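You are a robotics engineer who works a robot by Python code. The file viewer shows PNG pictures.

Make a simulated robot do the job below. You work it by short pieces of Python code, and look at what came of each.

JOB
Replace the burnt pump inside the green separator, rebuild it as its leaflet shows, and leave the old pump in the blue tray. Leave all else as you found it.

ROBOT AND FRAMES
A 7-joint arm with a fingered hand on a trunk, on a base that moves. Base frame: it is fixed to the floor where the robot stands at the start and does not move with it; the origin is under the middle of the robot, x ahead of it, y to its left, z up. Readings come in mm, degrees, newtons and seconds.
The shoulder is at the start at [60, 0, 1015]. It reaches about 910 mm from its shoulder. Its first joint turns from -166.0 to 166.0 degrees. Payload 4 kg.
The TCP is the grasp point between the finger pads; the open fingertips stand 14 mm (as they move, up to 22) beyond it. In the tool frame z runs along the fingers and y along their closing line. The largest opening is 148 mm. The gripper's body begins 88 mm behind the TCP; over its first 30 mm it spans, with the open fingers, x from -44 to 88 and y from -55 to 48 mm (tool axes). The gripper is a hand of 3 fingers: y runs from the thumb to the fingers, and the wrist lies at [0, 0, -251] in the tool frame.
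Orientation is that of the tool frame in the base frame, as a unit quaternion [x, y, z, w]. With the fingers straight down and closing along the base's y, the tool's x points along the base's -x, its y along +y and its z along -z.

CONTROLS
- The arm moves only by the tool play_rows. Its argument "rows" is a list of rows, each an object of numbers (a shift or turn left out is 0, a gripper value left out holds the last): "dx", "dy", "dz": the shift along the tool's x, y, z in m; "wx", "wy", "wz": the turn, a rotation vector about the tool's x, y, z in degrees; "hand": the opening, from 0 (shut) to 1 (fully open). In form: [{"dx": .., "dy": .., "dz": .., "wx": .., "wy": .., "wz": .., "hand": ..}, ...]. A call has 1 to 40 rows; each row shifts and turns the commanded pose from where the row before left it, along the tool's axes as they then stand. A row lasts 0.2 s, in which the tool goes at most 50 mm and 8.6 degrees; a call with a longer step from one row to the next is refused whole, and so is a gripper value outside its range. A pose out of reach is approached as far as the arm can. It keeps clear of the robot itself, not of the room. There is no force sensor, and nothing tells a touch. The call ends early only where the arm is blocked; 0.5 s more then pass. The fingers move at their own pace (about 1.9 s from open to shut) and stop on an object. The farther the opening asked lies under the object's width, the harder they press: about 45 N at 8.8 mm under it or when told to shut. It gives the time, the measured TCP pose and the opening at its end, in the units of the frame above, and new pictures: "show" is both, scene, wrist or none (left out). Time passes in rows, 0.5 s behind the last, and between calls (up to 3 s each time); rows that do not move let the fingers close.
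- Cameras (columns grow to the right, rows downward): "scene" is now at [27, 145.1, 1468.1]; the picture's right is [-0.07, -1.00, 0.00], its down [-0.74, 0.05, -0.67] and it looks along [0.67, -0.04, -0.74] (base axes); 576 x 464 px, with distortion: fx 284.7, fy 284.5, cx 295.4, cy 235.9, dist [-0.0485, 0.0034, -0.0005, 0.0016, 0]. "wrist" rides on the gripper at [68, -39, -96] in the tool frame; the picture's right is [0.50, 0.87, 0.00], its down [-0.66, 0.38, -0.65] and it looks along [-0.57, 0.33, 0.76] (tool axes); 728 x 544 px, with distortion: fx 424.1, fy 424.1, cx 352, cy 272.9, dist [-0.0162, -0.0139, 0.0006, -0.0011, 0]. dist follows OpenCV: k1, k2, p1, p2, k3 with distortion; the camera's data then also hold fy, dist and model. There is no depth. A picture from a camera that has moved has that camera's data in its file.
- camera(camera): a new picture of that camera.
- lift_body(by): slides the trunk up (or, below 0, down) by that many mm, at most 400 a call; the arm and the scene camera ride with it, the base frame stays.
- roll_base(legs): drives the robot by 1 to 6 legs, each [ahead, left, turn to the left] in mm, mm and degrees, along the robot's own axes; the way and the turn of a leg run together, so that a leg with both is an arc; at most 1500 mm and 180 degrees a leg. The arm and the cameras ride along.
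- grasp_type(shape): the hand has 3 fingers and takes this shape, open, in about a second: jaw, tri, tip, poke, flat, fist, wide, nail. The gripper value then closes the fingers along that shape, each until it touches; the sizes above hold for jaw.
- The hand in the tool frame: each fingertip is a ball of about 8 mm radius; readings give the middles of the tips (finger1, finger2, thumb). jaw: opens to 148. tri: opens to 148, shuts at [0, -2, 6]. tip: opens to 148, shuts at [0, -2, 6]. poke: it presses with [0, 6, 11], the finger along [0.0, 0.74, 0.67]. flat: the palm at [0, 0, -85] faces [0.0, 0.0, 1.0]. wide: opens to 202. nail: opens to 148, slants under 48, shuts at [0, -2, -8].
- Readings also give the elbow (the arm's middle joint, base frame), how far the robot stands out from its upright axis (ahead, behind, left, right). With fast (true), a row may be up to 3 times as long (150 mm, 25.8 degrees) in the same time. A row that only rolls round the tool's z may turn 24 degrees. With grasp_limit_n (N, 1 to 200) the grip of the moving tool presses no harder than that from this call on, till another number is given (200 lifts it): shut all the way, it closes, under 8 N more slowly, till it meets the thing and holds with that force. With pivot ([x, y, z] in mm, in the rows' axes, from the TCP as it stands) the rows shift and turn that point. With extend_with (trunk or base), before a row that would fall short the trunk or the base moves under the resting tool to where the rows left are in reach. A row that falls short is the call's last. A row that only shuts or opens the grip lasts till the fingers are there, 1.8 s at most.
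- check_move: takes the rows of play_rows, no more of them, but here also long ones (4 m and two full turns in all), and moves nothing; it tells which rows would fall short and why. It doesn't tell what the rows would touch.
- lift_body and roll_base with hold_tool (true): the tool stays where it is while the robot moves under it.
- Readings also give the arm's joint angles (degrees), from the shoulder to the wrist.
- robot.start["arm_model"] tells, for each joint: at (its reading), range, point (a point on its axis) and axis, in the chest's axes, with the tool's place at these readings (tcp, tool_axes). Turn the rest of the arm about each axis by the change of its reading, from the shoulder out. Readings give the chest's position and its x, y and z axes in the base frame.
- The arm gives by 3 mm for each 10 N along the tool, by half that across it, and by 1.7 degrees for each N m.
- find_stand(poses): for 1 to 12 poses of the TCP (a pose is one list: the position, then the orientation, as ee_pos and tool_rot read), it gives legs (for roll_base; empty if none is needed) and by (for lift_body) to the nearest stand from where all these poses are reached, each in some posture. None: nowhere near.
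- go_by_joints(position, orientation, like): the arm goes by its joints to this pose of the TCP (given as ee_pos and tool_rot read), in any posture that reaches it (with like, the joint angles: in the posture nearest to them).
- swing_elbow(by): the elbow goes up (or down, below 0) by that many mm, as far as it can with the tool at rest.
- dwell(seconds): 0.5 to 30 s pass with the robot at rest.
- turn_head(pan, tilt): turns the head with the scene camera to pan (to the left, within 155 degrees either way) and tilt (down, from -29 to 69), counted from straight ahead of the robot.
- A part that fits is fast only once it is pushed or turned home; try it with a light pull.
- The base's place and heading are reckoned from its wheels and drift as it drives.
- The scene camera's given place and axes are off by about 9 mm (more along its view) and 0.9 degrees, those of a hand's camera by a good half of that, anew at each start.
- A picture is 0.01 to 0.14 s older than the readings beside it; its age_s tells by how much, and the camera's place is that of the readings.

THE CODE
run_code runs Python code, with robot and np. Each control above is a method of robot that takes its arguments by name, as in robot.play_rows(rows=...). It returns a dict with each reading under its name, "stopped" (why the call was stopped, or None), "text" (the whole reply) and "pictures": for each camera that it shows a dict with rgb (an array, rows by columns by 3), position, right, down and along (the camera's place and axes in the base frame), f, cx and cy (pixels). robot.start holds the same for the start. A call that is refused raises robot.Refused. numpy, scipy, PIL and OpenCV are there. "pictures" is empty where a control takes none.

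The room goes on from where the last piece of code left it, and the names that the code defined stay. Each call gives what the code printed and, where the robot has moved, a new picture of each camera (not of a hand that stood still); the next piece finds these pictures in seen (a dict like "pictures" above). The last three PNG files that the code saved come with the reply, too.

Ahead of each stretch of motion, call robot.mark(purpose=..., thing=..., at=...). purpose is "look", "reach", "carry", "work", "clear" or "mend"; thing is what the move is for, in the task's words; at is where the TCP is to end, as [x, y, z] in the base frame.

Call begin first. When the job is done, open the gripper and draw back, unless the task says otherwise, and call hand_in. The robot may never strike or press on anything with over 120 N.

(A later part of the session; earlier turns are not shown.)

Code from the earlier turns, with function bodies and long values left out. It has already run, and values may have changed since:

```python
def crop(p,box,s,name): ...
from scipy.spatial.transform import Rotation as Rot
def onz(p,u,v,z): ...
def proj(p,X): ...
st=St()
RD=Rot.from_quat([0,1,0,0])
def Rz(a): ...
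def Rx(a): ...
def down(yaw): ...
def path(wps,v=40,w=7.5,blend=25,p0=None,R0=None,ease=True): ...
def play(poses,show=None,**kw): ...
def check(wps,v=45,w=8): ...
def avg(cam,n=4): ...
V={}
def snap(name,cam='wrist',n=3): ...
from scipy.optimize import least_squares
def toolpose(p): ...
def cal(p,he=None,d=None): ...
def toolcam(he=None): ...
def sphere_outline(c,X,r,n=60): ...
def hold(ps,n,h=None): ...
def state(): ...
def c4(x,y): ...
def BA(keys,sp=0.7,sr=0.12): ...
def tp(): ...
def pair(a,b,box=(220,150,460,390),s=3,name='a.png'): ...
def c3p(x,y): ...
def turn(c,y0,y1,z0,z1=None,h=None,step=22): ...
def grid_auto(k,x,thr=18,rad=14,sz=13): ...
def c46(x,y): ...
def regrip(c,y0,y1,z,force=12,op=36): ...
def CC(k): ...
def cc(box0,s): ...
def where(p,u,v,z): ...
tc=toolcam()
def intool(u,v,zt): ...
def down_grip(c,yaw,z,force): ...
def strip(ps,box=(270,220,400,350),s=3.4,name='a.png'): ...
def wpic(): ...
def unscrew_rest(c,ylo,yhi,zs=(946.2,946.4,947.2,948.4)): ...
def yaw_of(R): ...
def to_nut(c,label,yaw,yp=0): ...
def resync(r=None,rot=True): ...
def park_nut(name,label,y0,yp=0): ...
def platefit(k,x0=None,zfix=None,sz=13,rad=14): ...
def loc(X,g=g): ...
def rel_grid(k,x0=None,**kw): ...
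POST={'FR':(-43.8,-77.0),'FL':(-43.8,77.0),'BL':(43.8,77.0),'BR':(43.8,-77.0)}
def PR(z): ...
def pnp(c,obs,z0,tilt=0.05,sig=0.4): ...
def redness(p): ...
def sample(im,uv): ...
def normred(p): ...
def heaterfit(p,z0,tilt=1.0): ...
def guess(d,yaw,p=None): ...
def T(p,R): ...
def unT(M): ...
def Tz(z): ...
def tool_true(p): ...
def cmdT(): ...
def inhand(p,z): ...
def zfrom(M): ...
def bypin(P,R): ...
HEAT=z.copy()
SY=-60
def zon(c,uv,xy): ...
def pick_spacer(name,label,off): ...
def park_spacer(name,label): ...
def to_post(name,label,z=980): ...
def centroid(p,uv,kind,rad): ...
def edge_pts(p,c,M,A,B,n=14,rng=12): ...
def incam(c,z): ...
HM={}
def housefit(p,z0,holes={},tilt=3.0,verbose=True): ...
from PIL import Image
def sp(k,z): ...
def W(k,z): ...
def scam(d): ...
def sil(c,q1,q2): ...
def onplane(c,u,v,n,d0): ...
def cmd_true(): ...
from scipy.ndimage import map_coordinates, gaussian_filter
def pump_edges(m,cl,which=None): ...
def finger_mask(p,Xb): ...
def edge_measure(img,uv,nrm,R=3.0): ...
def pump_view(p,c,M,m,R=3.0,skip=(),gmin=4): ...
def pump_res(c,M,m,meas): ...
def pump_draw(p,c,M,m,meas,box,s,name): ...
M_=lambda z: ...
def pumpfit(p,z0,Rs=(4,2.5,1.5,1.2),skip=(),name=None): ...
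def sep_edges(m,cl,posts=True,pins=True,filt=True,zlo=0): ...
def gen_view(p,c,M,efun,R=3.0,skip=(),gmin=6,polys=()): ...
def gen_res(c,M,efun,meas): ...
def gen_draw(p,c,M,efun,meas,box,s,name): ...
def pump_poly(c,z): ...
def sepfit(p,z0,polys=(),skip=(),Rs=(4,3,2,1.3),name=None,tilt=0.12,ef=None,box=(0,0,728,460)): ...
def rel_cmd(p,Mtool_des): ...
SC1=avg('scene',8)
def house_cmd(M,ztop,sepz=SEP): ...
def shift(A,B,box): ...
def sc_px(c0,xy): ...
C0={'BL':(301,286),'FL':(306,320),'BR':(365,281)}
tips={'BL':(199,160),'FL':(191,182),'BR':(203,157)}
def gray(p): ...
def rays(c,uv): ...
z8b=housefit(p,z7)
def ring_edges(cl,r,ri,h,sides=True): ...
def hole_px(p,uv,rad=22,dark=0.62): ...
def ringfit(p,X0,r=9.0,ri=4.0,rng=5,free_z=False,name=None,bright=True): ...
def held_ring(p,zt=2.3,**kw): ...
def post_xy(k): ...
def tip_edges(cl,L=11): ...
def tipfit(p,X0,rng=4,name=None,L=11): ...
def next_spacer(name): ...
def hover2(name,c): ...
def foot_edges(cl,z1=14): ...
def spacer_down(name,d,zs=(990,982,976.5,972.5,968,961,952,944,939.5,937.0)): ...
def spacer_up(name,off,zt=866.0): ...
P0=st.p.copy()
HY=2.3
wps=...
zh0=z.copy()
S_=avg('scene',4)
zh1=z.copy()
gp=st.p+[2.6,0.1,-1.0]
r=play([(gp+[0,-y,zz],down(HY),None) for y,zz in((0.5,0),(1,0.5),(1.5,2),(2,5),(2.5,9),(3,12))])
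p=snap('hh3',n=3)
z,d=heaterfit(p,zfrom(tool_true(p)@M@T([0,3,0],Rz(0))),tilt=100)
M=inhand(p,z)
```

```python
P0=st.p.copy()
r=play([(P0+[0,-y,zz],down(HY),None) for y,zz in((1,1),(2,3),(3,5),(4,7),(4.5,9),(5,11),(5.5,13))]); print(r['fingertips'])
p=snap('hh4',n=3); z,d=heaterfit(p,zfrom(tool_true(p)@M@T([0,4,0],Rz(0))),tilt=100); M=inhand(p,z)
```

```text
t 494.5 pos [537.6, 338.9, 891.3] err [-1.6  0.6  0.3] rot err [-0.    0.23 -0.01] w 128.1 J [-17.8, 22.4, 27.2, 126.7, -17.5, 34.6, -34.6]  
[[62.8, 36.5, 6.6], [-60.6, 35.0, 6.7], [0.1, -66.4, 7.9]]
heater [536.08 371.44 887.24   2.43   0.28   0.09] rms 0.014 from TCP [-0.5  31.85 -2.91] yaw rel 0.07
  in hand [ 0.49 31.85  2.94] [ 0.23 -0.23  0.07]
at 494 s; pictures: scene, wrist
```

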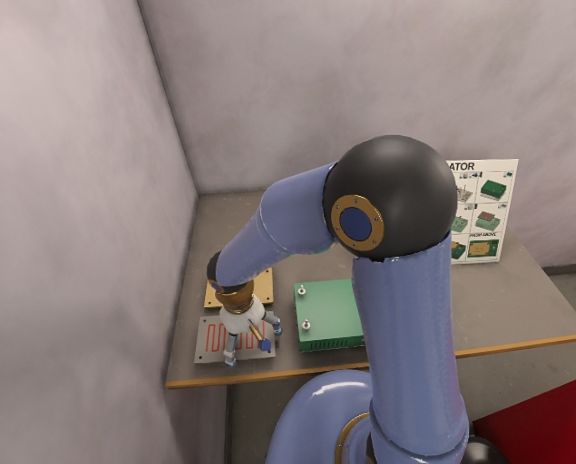

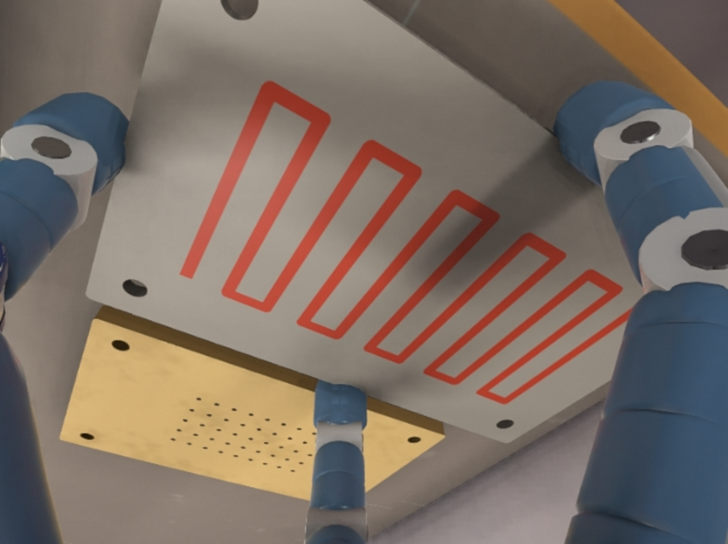

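```python
def disc(p,uv,rad=24):
    g=p['rgb'].astype(float).mean(2); u,v=int(uv[0]),int(uv[1]); sub=gaussian_filter(g,0.8)[v-rad:v+rad,u-rad:u+rad+0]
    from scipy.ndimage import label
    th=(np.percentile(sub,10)+np.percentile(sub,75))/2; lab,n=label(sub<th); k=lab[rad,rad]; yy,xx=np.nonzero(lab==k); return np.array([xx.mean()+u-rad,yy.mean()+v-rad]),len(xx)
for k,a,b in [('hh2',(28,141),(640,128)),('hh3',(51,147),(638,129)),('hh4',(51,147),(640,131)),('ht8',(24,140),(626,128)),('ht9',(32,142),(631,131)),('m5',(42,146),(640,124)),('pl6',(81,163),(625,133))]:
    try: print(k,disc(V[k],a),disc(V[k],b),V[k]['tips'])
    except Exception as e: print(k,e)
def plate_edges(m,cl):
    P=[];Tn=[];L=[]; wx,wy,th=m['wx'],m['wy'],m['th']
    def seg(a,e,n,lab):
        a=np.array(a,float);e=np.array(e,float)
        for s in np.linspace(0,1,n): P.append(a+s*(e-a));Tn.append((e-a)/np.linalg.norm(e-a));L.append(lab)
    seg((wx,-wy+5,0),(wx,wy-5,0),30,'back'); seg((-wx+5,-wy,0 if cl[1]>-wy else -th),(wx-5,-wy,0 if cl[1]>-wy else -th),20,'right'); seg((-wx+5,wy,0),(wx-5,wy,0),14,'left')
    zf=-th if cl[0]<-wx else 0; seg((-wx,-wy+5,zf),(-wx,wy-5,zf),30,'front')
    for k,(x,y) in POST.items():
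        for a in np.radians(np.arange(0,360,20)): P.append([x+m['rh']*np.cos(a),y+m['rh']*np.sin(a),0]);Tn.append([-np.sin(a),np.cos(a),0]);L.append(k)
    return np.array(P),np.array(Tn),np.array(L)
def plate_bundle(keys,zs,m0,skips=None):
    m=dict(m0); K=list(m); cs=[cal(V[k]) for k in keys]; Z=np.array(zs,float)
    for R in (5,3,2,1.3):
        ms=[gen_view(V[k],c,Tz(z_),lambda cl:plate_edges(m,cl),R=R) for k,c,z_ in zip(keys,cs,Z)]
        def res(x):
            mm=dict(zip(K,x[:len(K)])); ZZ=x[len(K):].reshape(-1,6); out=[]
            for i in range(len(keys)):
                e=gen_res(cs[i],Tz(ZZ[i]),lambda cl:plate_edges(mm,cl),ms[i])/(0.25*R); out.append(np.sign(e)*np.sqrt(2*np.log1p(e*e/2)))
            return np.concatenate(out+[(ZZ-np.array(zs)).ravel()/2,[(mm['th']-m0['th'])/0.5]])
        x=least_squares(res,np.r_[[m[k] for k in K],Z.ravel()]).x; m=dict(zip(K,x[:len(K)])); Z=x[len(K):].reshape(-1,6)
    print({k:round(float(v),2) for k,v in m.items()}); print(Z-np.array(zs))
    for i in range(len(keys)): e=gen_res(cs[i],Tz(Z[i]),lambda cl:plate_edges(m,cl),ms[i]); print(keys[i],len(e),np.median(np.abs(e)).round(2))
    gen_draw(V[keys[-1]],cs[-1],Tz(Z[-1]),lambda cl:plate_edges(m,cl),ms[-1],(0,0,728,544),2,'a.png')
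    return m,Z
zh4=z.copy(); HMd,ZH=plate_bundle(['hh0','hh1','hh4'],[zh0,zh1,zh4],dict(wx=56,wy=90,th=5.5,rh=3.6))
```

```text
hh2 (array([ 16.38, 135.58]), 530) (array([639.93, 128.55]), 633) [[62.1, 34.9, 6.7], [-61.4, 33.1, 6.8], [-0.6, -73.3, 6.6]]
hh3 (array([ 51.64, 147.56]), 664) (array([637.7 , 127.89]), 640) [[62.1, 34.9, 6.7], [-59.4, 34.6, 7.5], [0.1, -66.4, 7.9]]
hh4 (array([ 51.23, 147.36]), 662) (array([639.11, 131.54]), 624) [[62.8, 36.5, 6.6], [-60.6, 35.0, 6.7], [0.1, -66.4, 7.9]]
ht8 (array([ 23.57, 139.06]), 702) (array([625.88, 126.55]), 639) [[60.9, 32.7, 7.9], [-60.9, 34.3, 7.7], [0.4, -71.8, 7.0]]
ht9 (array([ 32.41, 141.84]), 689) (array([631.81, 130.46]), 645) [[60.7, 35.2, 8.7], [-60.9, 35.2, 7.5], [-0.2, -70.2, 7.5]]
m5 (array([ 41.27, 147.19]), 682) (array([638.99, 123.09]), 697) [[62.4, 32.8, 7.2], [-59.0, 32.5, 6.9], [0.2, -66.7, 6.8]]
pl6 (array([ 83.41, 162.46]), 640) (array([623.57, 132.55]), 652) [[56.7, 31.8, 7.9], [-57.8, 32.5, 7.3], [-0.6, -57.7, 7.8]]
{'wx': 55.74, 'wy': 89.97, 'th': 4.53, 'rh': 3.56}
[[-1.14 -0.4   0.94 -0.25  0.02 -0.26]
 [-0.81 -0.35  1.   -0.29  0.01  0.36]
 [-0.86 -0.83 -0.33  0.02  0.22 -1.16]]
hh0 130 0.12
hh1 116 0.15
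hh4 108 0.18
at 494 s; pictures: a.png
```

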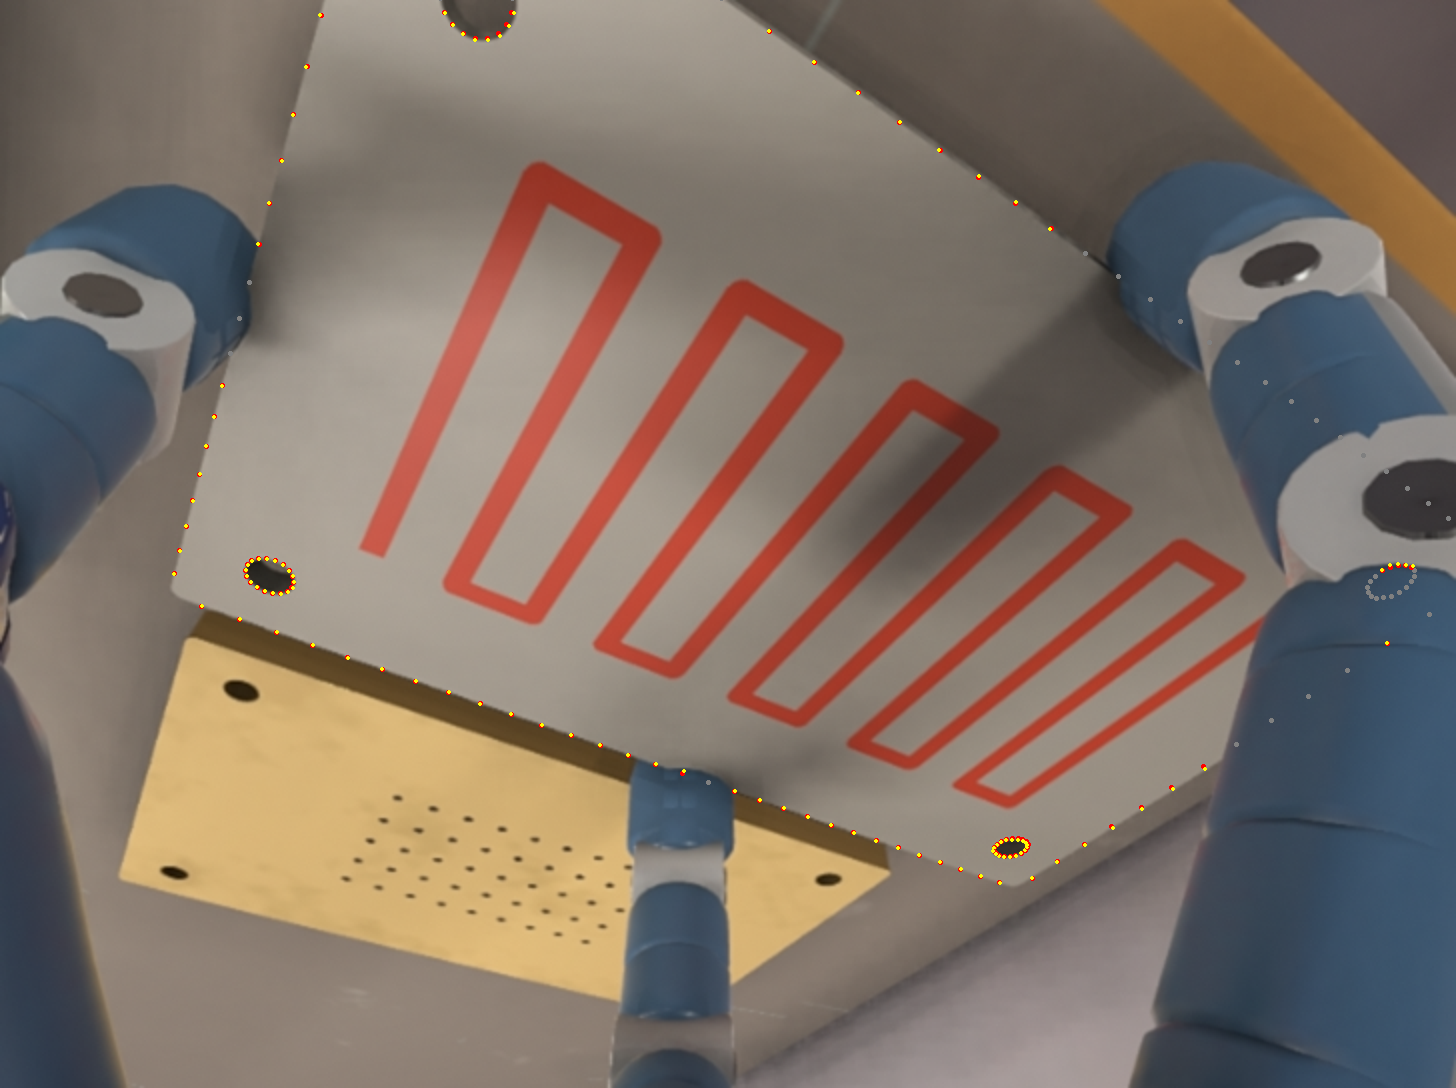

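```python
r=play([(st.p+[0,-1,0],down(HY),0.0),(st.p+[0,-2,1],down(HY),0.0),(st.p+[0,-3,2],down(HY),0.0)],grasp_limit_n=22); print(r['fingertips'])
p=snap('hh5',n=3); z,d=heaterfit(p,zfrom(tool_true(p)@M@T([0,3,0],Rz(0))),tilt=100); M5h=inhand(p,z)
def lat(t): t=np.array(t); return (np.abs(t[:2,0])*0.5-t[:2,1]*0.866).round(1)
print(lat(r['fingertips']),disc(p,(60,151)),disc(p,(637,128)))
```

```text
t 495.5 pos [538.7, 334.9, 892.3] err [-0.5 -0.4 -0.7] rot err [-0.    0.23 -0.01] w 127.2 J [-17.1, 21.8, 27.4, 127.1, -17.1, 34.7, -35.3]  
[[60.5, 36.0, 6.2], [-60.6, 35.0, 6.7], [0.0, -65.7, 9.5]]
heater [536.08 367.69 889.79   2.51   0.44   0.15] rms 0.013 from TCP [-0.48 32.16 -2.91] yaw rel 0.14
  in hand [ 0.46 32.16  2.95] [ 0.37 -0.24  0.14]
[-0.9 -0. ] (array([ 57.13, 149.07]), 656) (array([638.24, 131.52]), 622)
at 495 s; pictures: scene, wrist
```

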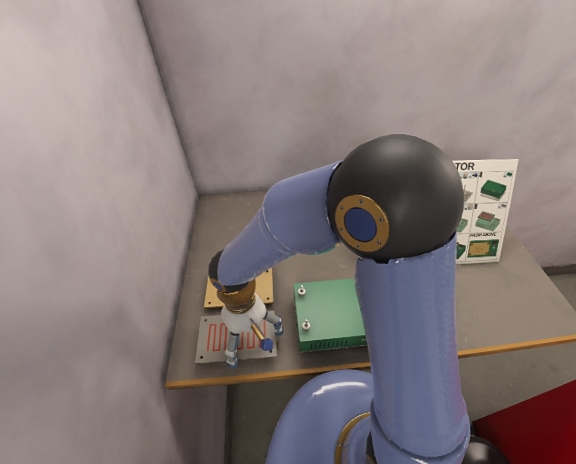

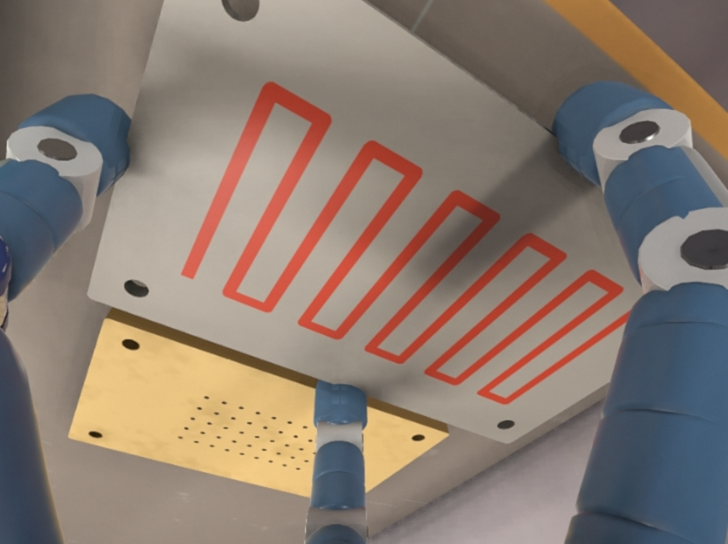

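```python
import io,contextlib
for k,a,g0 in [('ht8',(24,140),24),('ht9',(32,142),26),('hh2',(22,139),23),('hh3',(51,147),31),('hh4',(51,147),32),('hh5',(57,149),32)]:
    with contextlib.redirect_stdout(io.StringIO()):
        z_,d_=heaterfit(V[k],zfrom(tool_true(V[k])@T([0.4,g0,2.9],RD)),tilt=100); M_=inhand(V[k],z_)
    pp=dict(V[k]); pp['rgb']=np.pad(V[k]['rgb'],((0,0),(30,0),(0,0)),mode='edge'); pp['rgb'][:,:30]=170
    dc,n=disc(pp,(a[0]+30,a[1])); dc[0]-=30; J=onplane(tc,*dc,[1,0,0],10)
    print(k,'plate',M_[:3,3],'end',(M_[1,3]-90).round(1),'DIP',J,n,'DIP beyond end',(M_[1,3]-90-J[1]).round(1))
```

```text
ht8 plate [-0.54 24.68  3.62] end -65.3 DIP [ 10.   -69.16 -19.16] 703 DIP beyond end 3.8
ht9 plate [-0.4  27.12  3.56] end -62.9 DIP [ 10.   -67.79 -18.85] 689 DIP beyond end 4.9
hh2 plate [ 0.26 23.23  2.52] end -66.8 DIP [ 10.   -70.69 -19.21] 606 DIP beyond end 3.9
hh3 plate [ 0.66 31.14  2.92] end -58.9 DIP [ 10.   -64.8  -18.08] 664 DIP beyond end 5.9
hh4 plate [ 0.49 31.85  2.94] end -58.2 DIP [ 10.   -64.88 -18.08] 662 DIP beyond end 6.7
hh5 plate [ 0.46 32.16  2.95] end -57.8 DIP [ 10.   -63.95 -17.82] 656 DIP beyond end 6.1
at 495 s; pictures: none, as the robot has not moved
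```

```python
def f2pos(p):
    # far finger: left and right silhouettes of its middle link
    g=p['rgb'].astype(float); b=(g[...,2]-g[...,0]); out=[]
    for row in (470,480,490):
        pr=gaussian_filter(b[row-2:row+3,295:385].mean(0),1); d=np.gradient(pr); i=np.argmax(d); j=np.argmin(d)
        w=lambda k,s:(np.arange(k-2,k+3)@(s*d[k-2:k+3]))/(s*d[k-2:k+3]).sum()
        out.append(295+(w(i,1)+w(j,-1))/2)
    return np.mean(out).round(2)
for k,a,b in [('pl1',(5,128),(662,122)),('pl2',(48,148),(620,125)),('pl3',(48,148),(620,125)),('pl4',(48,148),(622,125)),('pl5',(58,152),(622,130)),('pl6',(83,162),(624,132)),('pl7',(83,162),(624,132)),('ht7',(20,138),(630,128)),('ht8',(24,140),(626,127)),('ht9',(32,142),(632,130)),('m0',(30,142),(634,130)),('m4',(22,140),(642,128)),('m5',(41,147),(639,123)),('m6',(95,165),(632,115)),('hh2',(22,139),(640,128)),('hh3',(51,147),(638,128)),('hh4',(51,147),(639,131)),('hh5',(57,149),(638,131))]:
    pp=dict(V[k]); pp['rgb']=np.pad(V[k]['rgb'],((0,0),(30,0),(0,0)),mode='constant',constant_values=170)
    try:
        dc,n=disc(pp,(a[0]+30,a[1])); dc[0]-=30; d2,n2=disc(V[k],b); print(k,dc,n,d2,n2,f2pos(V[k]),lat(V[k]['tips']),V[k]['tips'][2])
    except Exception as e: print(k,e)
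print(r['text'])
```

```text
pl1 [  2.03 130.75] 1845 [666.96 121.96] 662 337.32 [-0.   0.3] [0.4, -81.9, 6.1]
pl2 [ 52.77 151.09] 666 [613.72 124.53] 668 329.01 [4.  3.8] [0.2, -66.1, 7.2]
pl3 [ 53.09 151.37] 664 [613.68 124.25] 673 329.07 [4. 4.] [0.2, -66.1, 7.2]
pl4 [ 50.25 150.64] 676 [616.39 126.43] 660 330.45 [4.5 3.4] [0.2, -66.1, 7.2]
pl5 [ 61.39 155.37] 660 [619.86 130.18] 659 333.74 [0.9 2.2] [0.0, -63.6, 6.5]
pl6 [ 83.41 162.46] 640 [623.57 132.55] 652 335.27 [0.8 0.8] [-0.6, -57.7, 7.8]
pl7 [ 82.83 162.28] 642 [624.77 134.12] 644 335.37 [0.8 0.8] [-0.6, -57.7, 7.8]
ht7 [ 20.71 138.11] 709 [627.73 128.96] 637 334.65 [1.  0.7] [-0.3, -73.0, 8.0]
ht8 [ 23.59 139.08] 703 [625.89 126.56] 638 335.17 [2.1 0.7] [0.4, -71.8, 7.0]
ht9 [ 32.41 141.84] 689 [631.81 130.46] 645 337.25 [-0.1 -0. ] [-0.2, -70.2, 7.5]
m0 [ 21.69 141.48] 653 [642.67 132.11] 560 337.53 [0.3 0.5] [-0.2, -70.8, 6.1]
m4 [ 15.01 137.39] 635 [648.48 127.92] 645 336.36 [-0.6 -0.2] [0.2, -72.9, 7.2]
m5 [ 41.24 147.19] 686 [639.   123.12] 694 333.08 [2.8 1.4] [0.2, -66.7, 6.8]
m6 [ 92.93 164.85] 625 [626.93 114.86] 711 325.89 [5.6 6.1] [0.2, -54.9, 8.2]
hh2 [ 14.52 135.29] 606 [639.93 128.55] 633 335.81 [0.8 2. ] [-0.6, -73.3, 6.6]
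hh3 [ 51.64 147.56] 664 [637.7  127.87] 639 336.97 [ 0.8 -0.3] [0.1, -66.4, 7.9]
hh4 [ 51.23 147.36] 662 [639.12 131.54] 622 337.99 [-0.2 -0. ] [0.1, -66.4, 7.9]
hh5 [ 57.13 149.07] 656 [638.21 131.5 ] 624 338.04 [-0.9 -0. ] [0.0, -65.7, 9.5]
time_s: 495.5
ee_pos: [538.7, 334.9, 892.3]
tool_rot: [-0.02, 1.0, 0.0, -0.002]
gripper_width: 127.2
shape: wide
fingertips: [[60.5, 36.0, 6.2], [-60.6, 35.0, 6.7], [0.0, -65.7, 9.5]]
joint angles: [-17.1, 21.8, 27.4, 127.1, -17.1, 34.7, -35.3]
elbow: [413.9, 160.9, 1386.8]
joints allow a turn about the tool's z of: [280.0, -180.0]
trunk travel left (down, up): [-524.0, 66.0]
robot x, y, heading: [212.5, 100.4, 0.1]
stands out: [401.0, 352.0, 328.0, 318.0]
chest position: [213.0, 100.9, 1088.2]
chest axes: [[1.0, 0.0012, -0.0001], [-0.0012, 1.0, -0.0002], [0.0001, 0.0002, 1.0]]
head pan, tilt: [-3.9, 48.1]
at 495 s; pictures: none, as the robot has not moved
```

```python
P0=st.p.copy()
wps=[([P0[0],P0[1],940],down(HY),None,12),([P0[0],P0[1]-3,988],down(HY),None,20),([540,150,988],down(HY),None,28),([540,104,982],down(HY),None,18)]
r=play(path(wps,blend=25),grasp_limit_n=20); print(r['fingertips'])
p=snap('hh6',n=4); z,d=heaterfit(p,zfrom(tool_true(p)@M5h),tilt=100); M6h=inhand(p,z); zh6=z.copy()
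Image.fromarray(p['rgb']).resize((1456,1088),Image.BICUBIC).save('a.png')
SC4=avg('scene',6); crop(SC4,(270,245,450,365),7,'b.png')
```

```text
t 499.3 pos [539.0, 104.3, 981.4] err [-1.   0.3 -0.6] rot err [ 0.11  0.23 -0.01] w 127.4 J [10.3, -5.1, 10.7, 138.2, 1.4, 46.9, -92.9]  
[[60.5, 36.0, 6.2], [-60.6, 35.0, 6.7], [0.3, -65.6, 8.2]]
heater [536.99 137.5  978.55   2.56   0.13   0.08] rms 0.009 from TCP [-0.34 32.21 -3.1 ] yaw rel 0.15
  in hand [ 0.32 32.2   3.11] [ 0.12 -0.22  0.15]
at 499 s; pictures: scene, wrist, a.png, b.png
```

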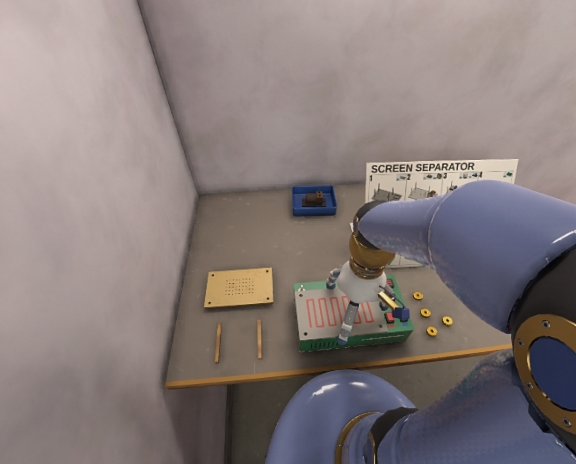

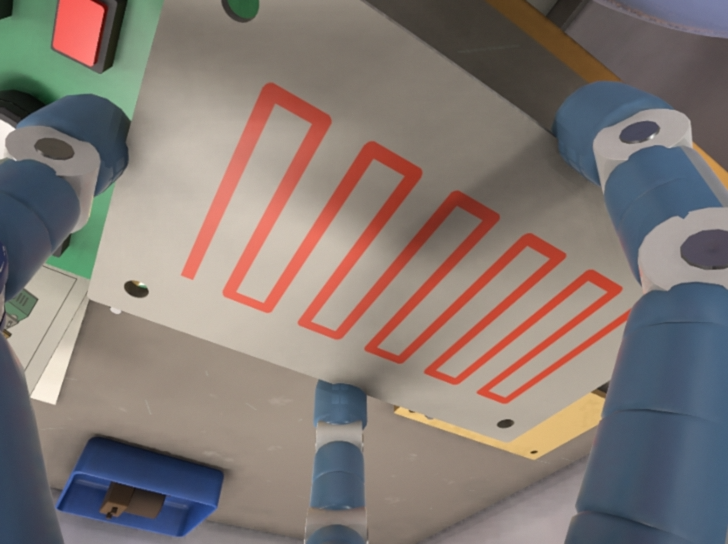

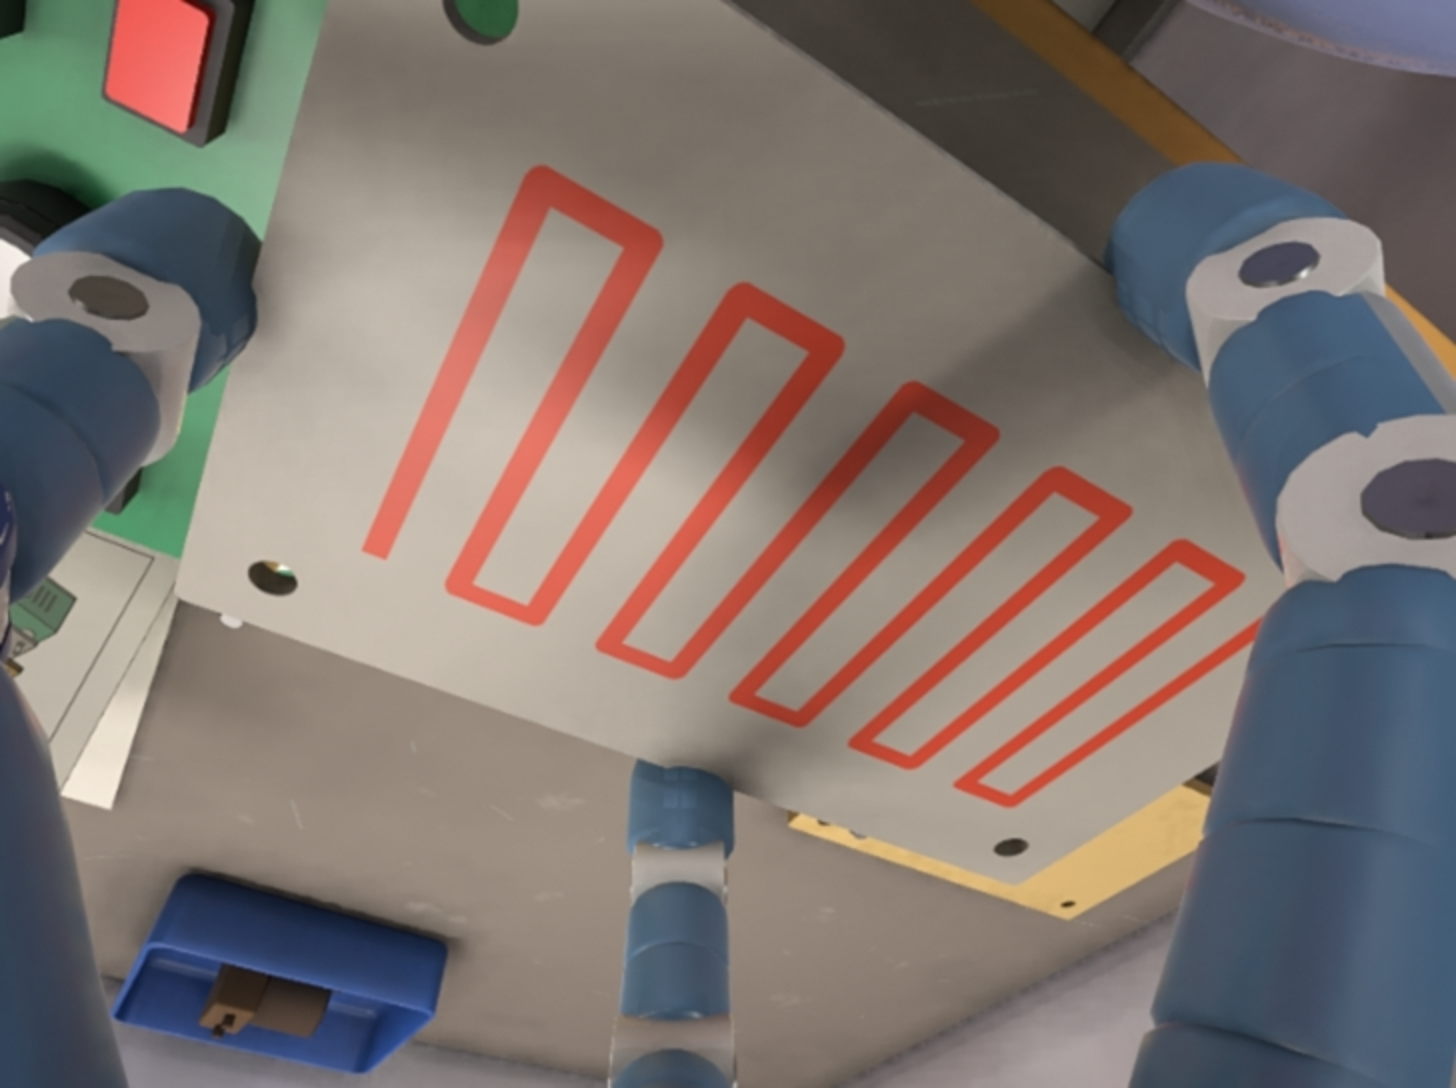

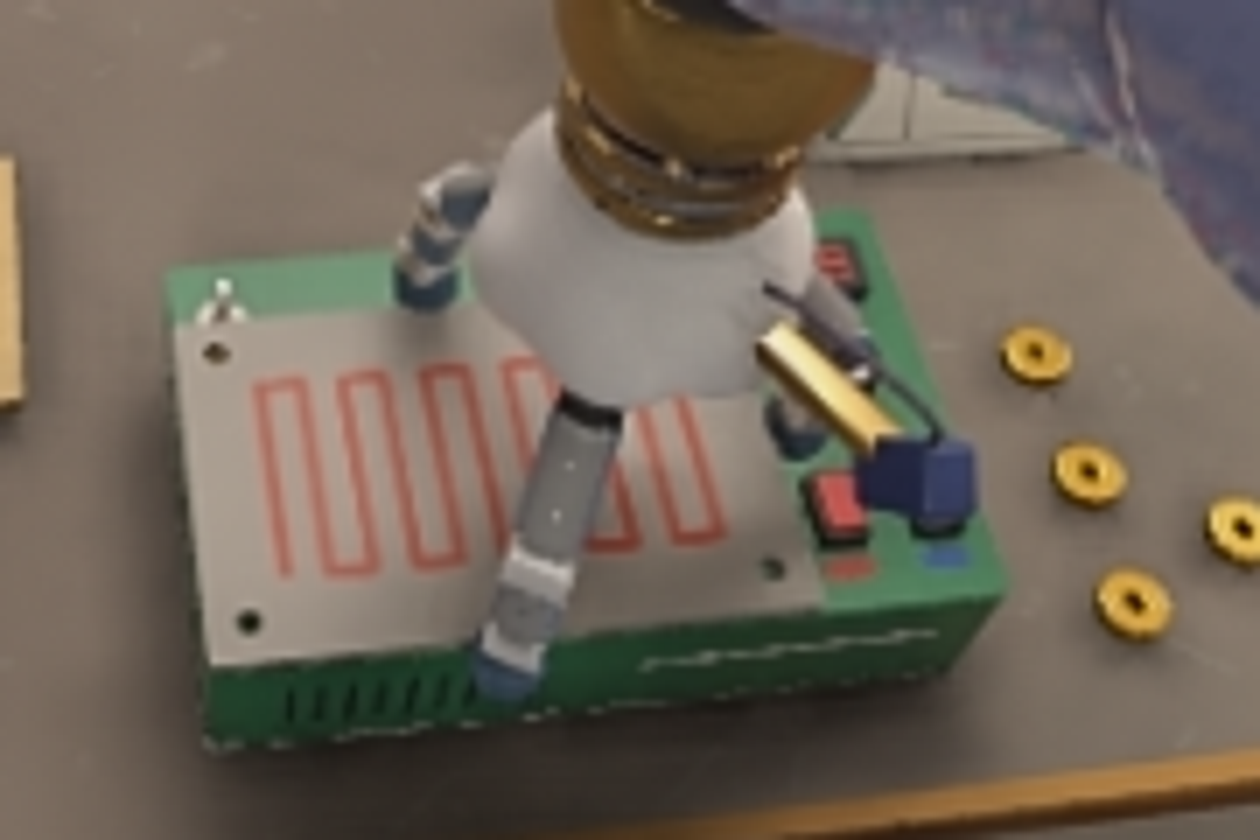

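```python
p=V['hh6']; c6=cal(p)
im=Image.new('RGB',(1440,720)); a=Image.fromarray(p['rgb'])
im.paste(a.crop((100,290,136,326)).resize((720,720),Image.BICUBIC),(0,0)); im.paste(a.crop((405,398,441,434)).resize((720,720),Image.BICUBIC),(720,0)); im.save('a.png')
def platefit2(p,z0,m,Rs=(3,2,1.3),skip=('FL',),name=None):
    c=cal(p); z=np.array(z0,float); ef=lambda cl:plate_edges(m,cl)
    for R in Rs:
        ms_=gen_view(p,c,Tz(z),ef,R=R,skip=skip)
        z=least_squares(lambda q:np.r_[gen_res(c,Tz(q),ef,ms_)/0.3,(q-z0)/3],z,loss='cauchy',f_scale=max(1,R)).x
    e=gen_res(c,Tz(z),ef,ms_); print('plate',z,len(e),np.median(np.abs(e)).round(2))
    if name: gen_draw(p,c,Tz(z),ef,ms_,(0,0,728,544),2,name)
    return z
ze=platefit2(p,zh6,HMd); Me=inhand(p,ze)
for z_ in (zh6,ze): print({k:(Tz(z_)@np.r_[POST[k],0,1])[:3] for k in POST})
print('sep model tips',{k:proj(c6,np.r_[post_xy(k),959.3])[0] for k in ('BR','BL')})
for bx in [(292,280,312,290),(380,325,415,348)]: print(shift(S_,SC4,bx) if bx[0]<300 else '')
print('tcp',toolpose(p)[0],st.p)
```

```text
plate [535.98 136.99 979.26   2.31   0.12  -0.04] 103 0.09
  in hand [ 1.36 31.74  2.4 ] [ 0.12 -0.35 -0.11]
{'FR': array([496.68,  58.62, 978.44]), 'FL': array([489.79, 212.46, 978.78]), 'BL': array([577.3 , 216.38, 978.65]), 'BR': array([584.19,  62.53, 978.32])}
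{'FR': array([495.32,  58.29, 979.06]), 'FL': array([489.12, 212.16, 979.39]), 'BL': array([576.65, 215.69, 979.46]), 'BR': array([582.85,  61.81, 979.13])}
sep model tips {'BR': array([108.29, 310.28]), 'BL': array([425.45, 418.72])}
[-0.11 -0.18]

tcp [538.69 105.34 981.65] [540. 104. 982.]
at 499 s; pictures: a.png
```

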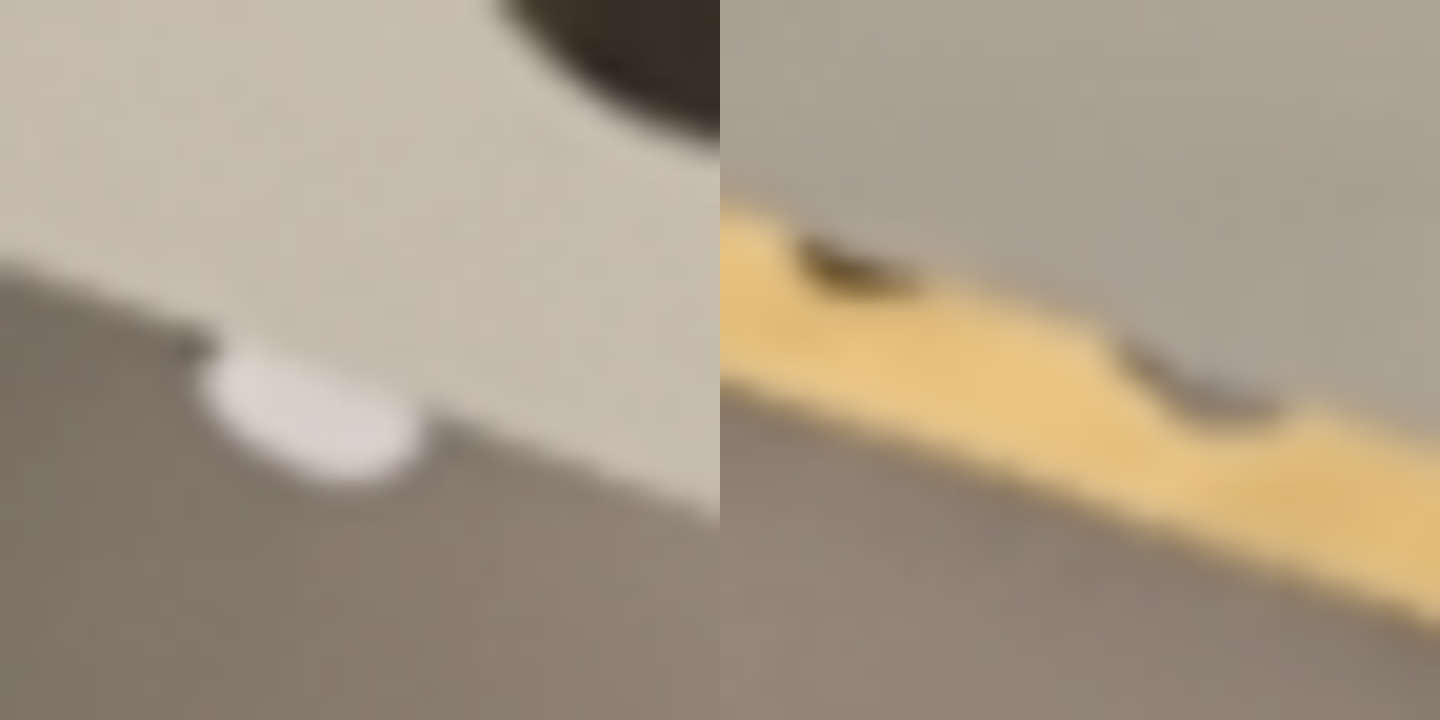

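```python
for zt in (958.6,959.5): print(zt,onz(c6,115.1,310.5,zt),onz(c6,428.3,416.3,zt))
SEP=np.array([575.2,130.4,860.4,2.25,0,0])
Mh=T((M6h[:3,3]+Me[:3,3])/2,Rot.from_matrix(np.array([M6h[:3,:3],Me[:3,:3]])).mean())
q,Q=unT(T([SEP[0],SEP[1],967.6],Rz(SEP[3]))@np.linalg.inv(Mh)); print(q,(Q*RD.inv()).as_rotvec(degrees=True))
q=q+np.array([0.9,-0.4,0.3]); Q=down(2.15)
robot.mark(purpose='carry',thing='heater plate',at=[q[0],q[1],943.5])
r=play(path([(np.r_[q[:2],980],Q,None,14),(q,Q,None,5)],blend=6)); print(r['fingertips'])
p=snap('hh7',n=6); z,d=heaterfit(p,zfrom(tool_true(p)@M6h),tilt=100); zh7=z.copy(); ze7=platefit2(p,z,HMd); Me=inhand(p,ze7)
SC5=avg('scene',10); crop(p,(205,0,275,40),16,'a.png')
im=Image.new('RGB',(1440,720))
for i,(k,uv) in enumerate({'BL':(301,286),'FL':(306,320),'BR':(365,281),'FR':(375,314)}.items()):
    for j,S__ in enumerate((SC1,SC5)):
        im.paste(Image.fromarray(S__['rgb']).crop((uv[0]-9,uv[1]-9,uv[0]+9,uv[1]+9)).resize((360,360),Image.BICUBIC),(i*360,j*360))
im.save('b.png')
for bx in [(195,262,280,312),(285,178,342,222)]: print(shift(SC1,SC5,bx))
```

```text
958.6 [622.16  56.46 958.6 ] [615.26 208.76 958.6 ]
959.5 [621.02  56.56 959.5 ] [614.17 207.68 959.5 ]
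[577.3   98.49 970.41] [-0.12  0.28  2.23]
t 500.8 pos [577.6, 98.6, 970.8] err [-0.6   0.51  0.09] rot err [-0.    0.23  0.14] w 126.9 J [10.4, 2.5, 10.4, 132.3, -0.7, 45.5, -91.9]  
[[60.5, 36.0, 6.2], [-60.6, 35.0, 6.7], [0.3, -65.6, 8.2]]
heater [575.62 132.14 967.55   2.5   -0.18   0.06] rms 0.011 from TCP [-0.34 32.21 -3.12] yaw rel 0.15
plate [574.64 131.63 968.24   2.23  -0.18  -0.09] 103 0.1
  in hand [ 1.33 31.74  2.45] [-0.19 -0.37 -0.11]
[0.05 0.04]
[0.07 0.03]
at 501 s; pictures: scene, wrist, a.png, b.png
```

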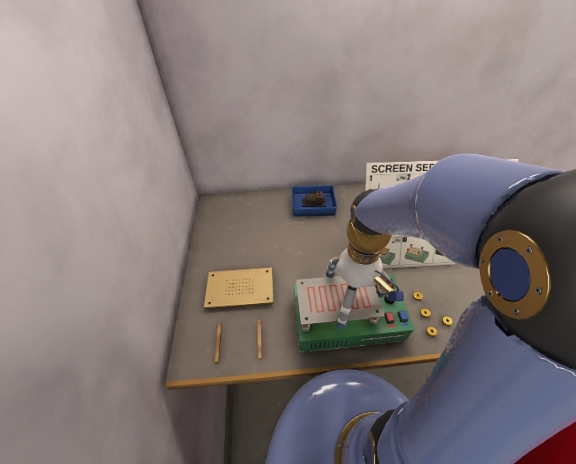

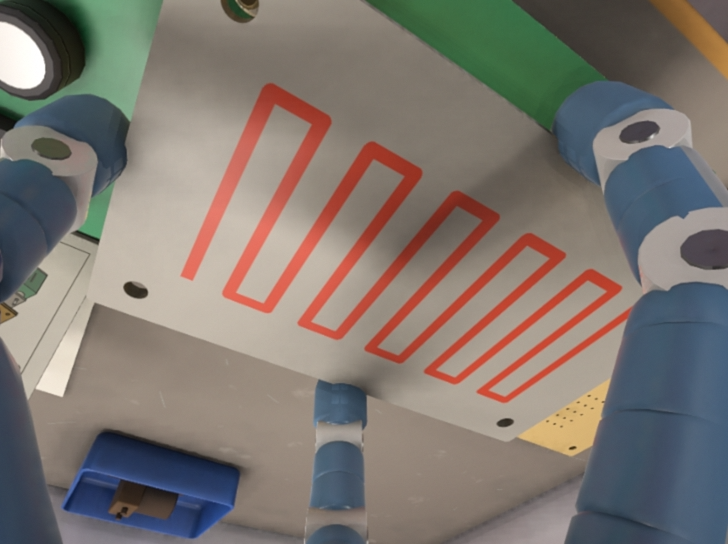

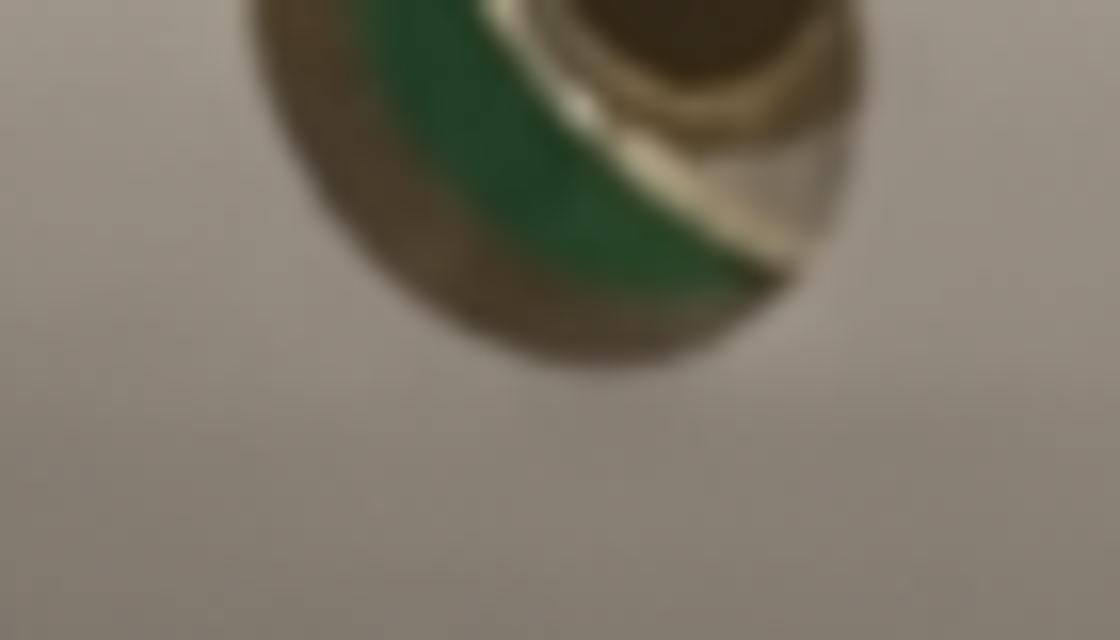

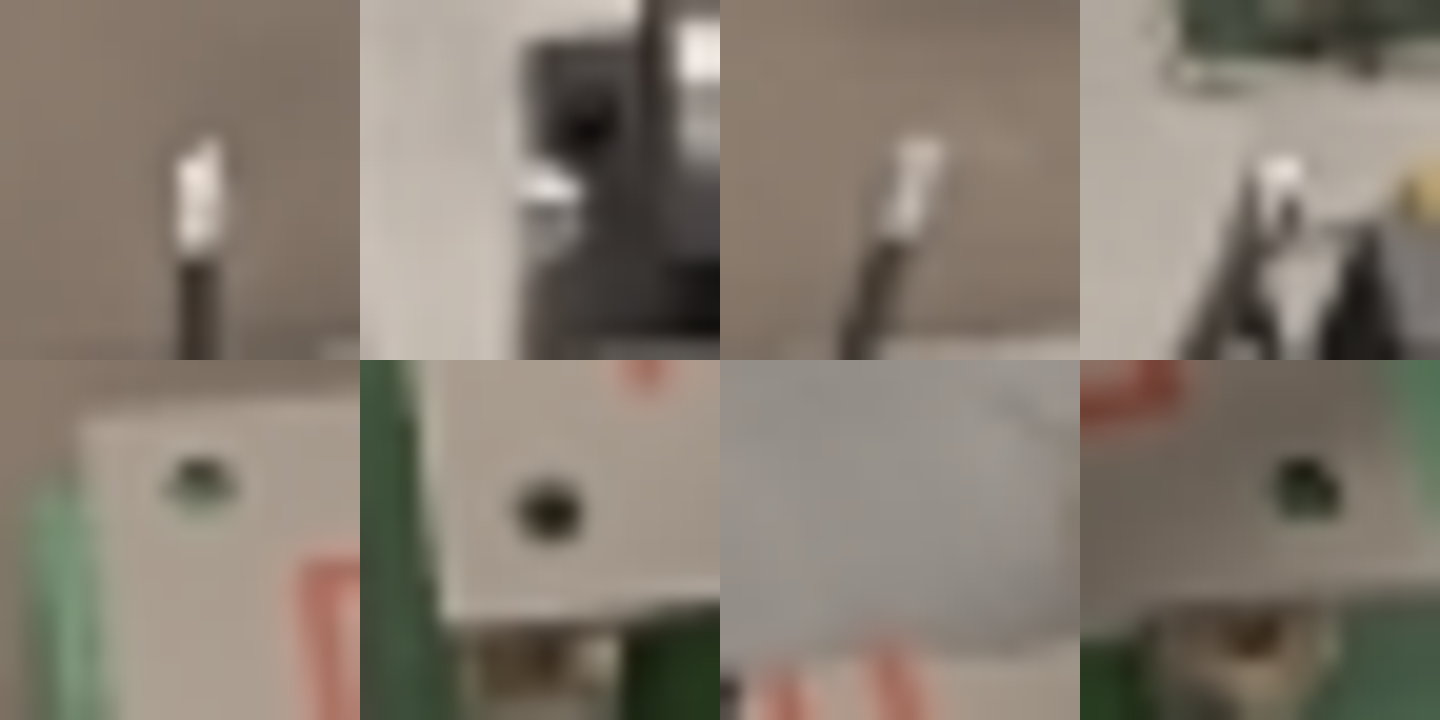

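```python
c7=cal(V['hh7']); f16=cc((205,0),16)
def circ_on(c,pts,z,r=None):
    X=np.array([onz(c,*q,z)[:2] for q in pts])
    if r is None:
        A=np.c_[2*X,np.ones(len(X))]; w=np.linalg.lstsq(A,(X**2).sum(1),rcond=None)[0]; return w[:2],np.sqrt(w[2]+w[:2]@w[:2])
    c0=X.mean(0); c0=c0+(c['position'][:2]-c0)/np.linalg.norm(c['position'][:2]-c0)*r*0.7
    s=least_squares(lambda w:np.linalg.norm(X-w,axis=1)-r,c0); return s.x,np.abs(s.fun).max()
flat=[f16(*q) for q in [(575,5),(610,48),(690,85),(770,62),(820,8)]]
print('tip',circ_on(c7,flat,959.3),circ_on(c7,flat,959.3,1.95))
hole=[f16(*q) for q in [(252,10),(280,130),(360,255),(470,340),(600,373),(730,338),(820,240),(864,90)]]
print('hole',circ_on(c7,hole,968.0),{k:(Tz(ze7)@np.r_[POST[k],0,1])[:3] for k in POST})
C0['FR']=(375,314); tips['FR']=(200,180); hol={'BL':(200,127),'FL':(190,150),'FR':(225,131)}
for k in hol:
    a=onz(SC1,*sc_px(C0[k],tips[k]),958.8); b=onz(SC1,*(np.array(sc_px(C0[k],hol[k]))-[0.05,0.04]),968.0); print(k,(b-a)[:2])
```

```text
tip (array([533.8 ,  52.77]), np.float64(1.8987019935438958)) (array([533.74,  52.74]), np.float64(0.032599400153898284))
hole (array([533.93,  52.86]), np.float64(3.691720647730208)) {'FR': array([533.87,  52.98, 968.41]), 'FL': array([527.87, 206.86, 967.94]), 'BL': array([615.4 , 210.28, 968.07]), 'BR': array([621.4 ,  56.39, 968.54])}
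BL [-1.1   0.23]
FL [-0.54  0.52]
FR [ 1.29 -1.03]
at 501 s; pictures: none, as the robot has not moved
```

```python
robot.mark(purpose='work',thing='heater plate',at=[578,98,943.5])
P0=st.p.copy()+[0,-0.2,0]; Q=Rx(0.15)*st.R
r=play([(P0+[0,0,-dz],Q,None) for dz in (1.5,3.5,5.5,8,10.5)]); print(r['fingertips'])
p=snap('hh8',n=4); z,d=heaterfit(p,zfrom(tool_true(p)@M6h),tilt=100); M8h=inhand(p,z)
S_=avg('scene',6); crop(S_,(270,245,450,365),7,'a.png')
```

```text
t 502.1 pos [577.7, 98.4, 960.0] err [-0.5   0.51 -0.21] rot err [-0.15  0.11  0.14] w 126.9 J [10.3, 3.8, 10.3, 133.3, -1.1, 43.2, -91.6]  
[[60.5, 36.0, 6.2], [-60.6, 35.0, 6.7], [0.3, -65.6, 8.2]]
heater [575.31 130.41 957.31   2.53  -0.42  -0.07] rms 0.011 from TCP [-0.33 32.22 -3.26] yaw rel 0.15
  in hand [ 0.32 32.23  3.15] [-0.21 -0.23  0.15]
at 502 s; pictures: scene, wrist, a.png
```

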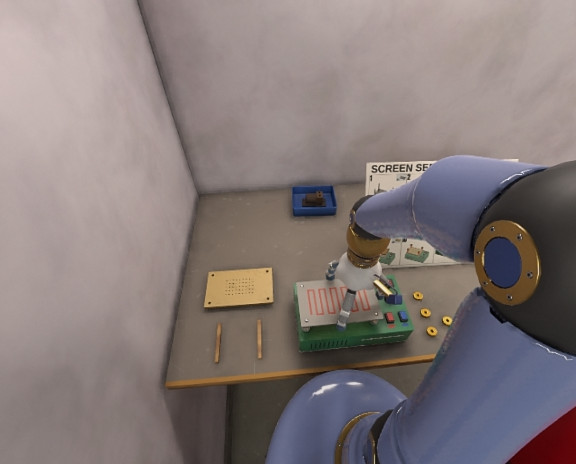

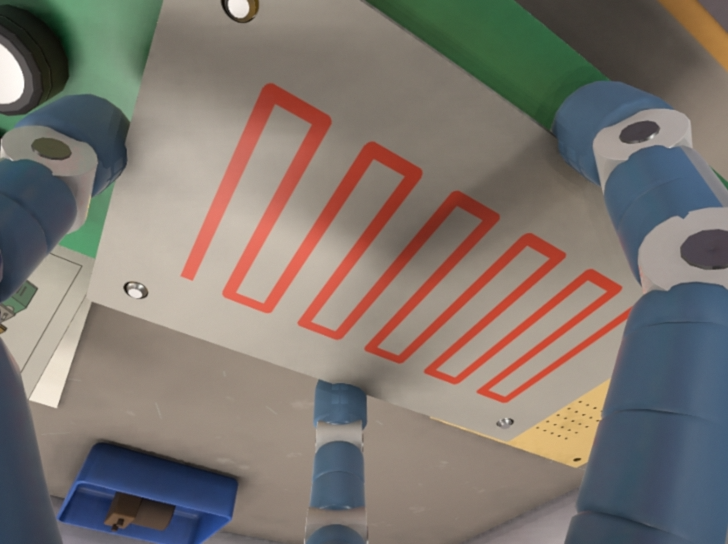

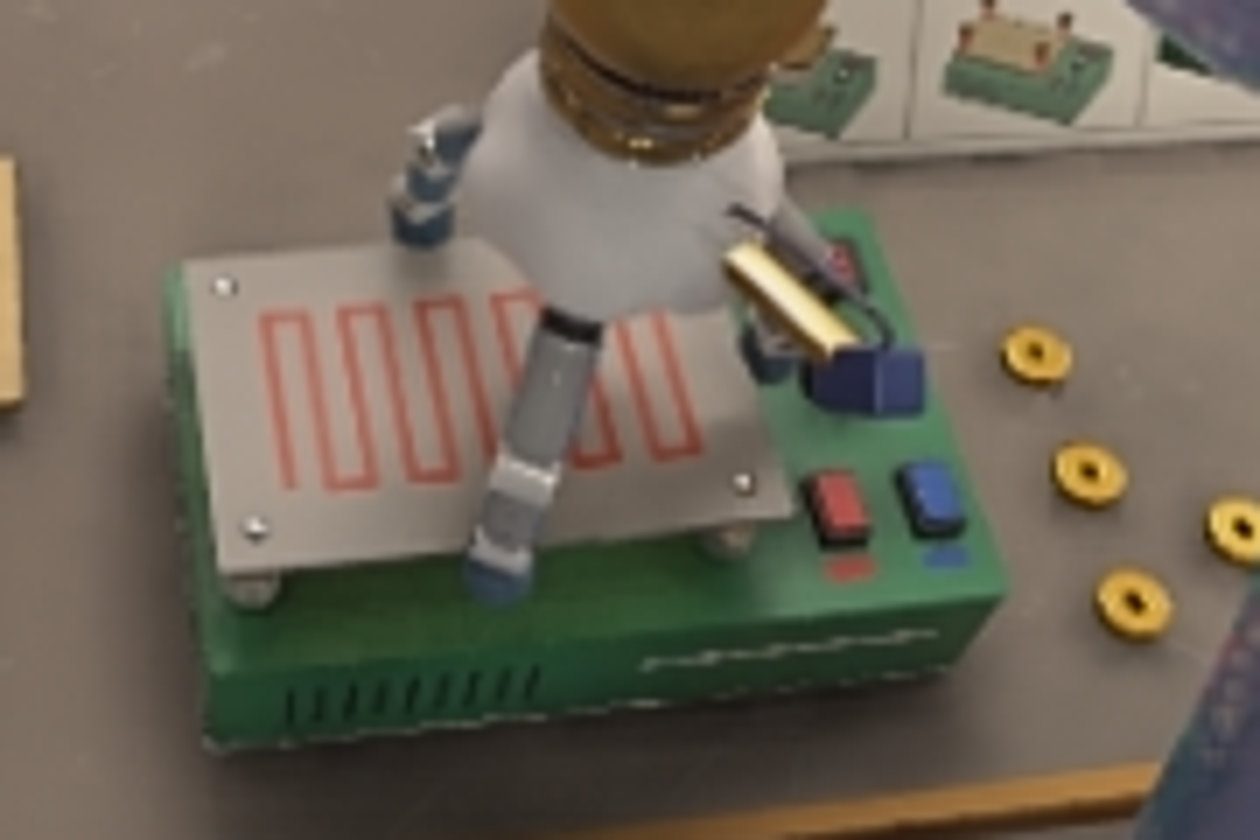

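```python
P0=st.p.copy(); Q=st.R
r=play([(P0+[0,0,-dz],Q,None) for dz in (3.5,8,12.5,16,18,19)]); print(r['fingertips'])
p=snap('hh9',n=4); z,d=heaterfit(p,zfrom(tool_true(p)@M8h),tilt=100); M9h=inhand(p,z)
print(HM)
cb=cal(V['hb8']); Mi=np.linalg.inv(Tz(z8b))
kz=(Tz(z8b)@np.r_[HM[[k for k in HM if k[0]=='k'][0]][0],1])[2]
print([(Mi@np.r_[onz(cb,*q,kz),1])[:3] for q in [(221,300),(103,275),(165,333),(222,285)]])
```

```text
t 503.8 pos [577.0, 97.7, 942.0] err [-1.2  -0.19  0.79] rot err [-0.15  0.11  0.14] w 124.7 J [10.1, 6.4, 10.2, 134.4, -1.9, 39.6, -90.9]  
[[60.1, 30.1, 7.6], [-58.3, 28.6, 8.3], [0.1, -62.2, 9.0]]
heater [576.36 133.29 941.81   2.58   1.06  -0.01] rms 0.012 from TCP [-0.41 33.61 -0.01] yaw rel 0.19
  in hand [ 0.41 33.61 -0.05] [ 1.17 -0.27  0.19]
{'knob': (array([   5.21, -130.49,   16.55]), 'white', 62), 'd2': (array([  47.85, -130.7 ,    8.02]), 'red', 26), 'd3': (array([  47.95, -119.32,    7.95]), 'red', 26), 'd1': (array([  47.76, -142.08,    8.08]), 'red', 26), 'red': (array([ -42.81, -114.72,   11.5 ]), 'red', 85)}
[array([  -0.01, -119.5 ,   16.53]), array([   5.06, -142.3 ,   16.59]), array([  16.11, -127.15,   16.49]), array([  -4.15, -120.69,   16.56])]
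at 504 s; pictures: scene, wrist
```

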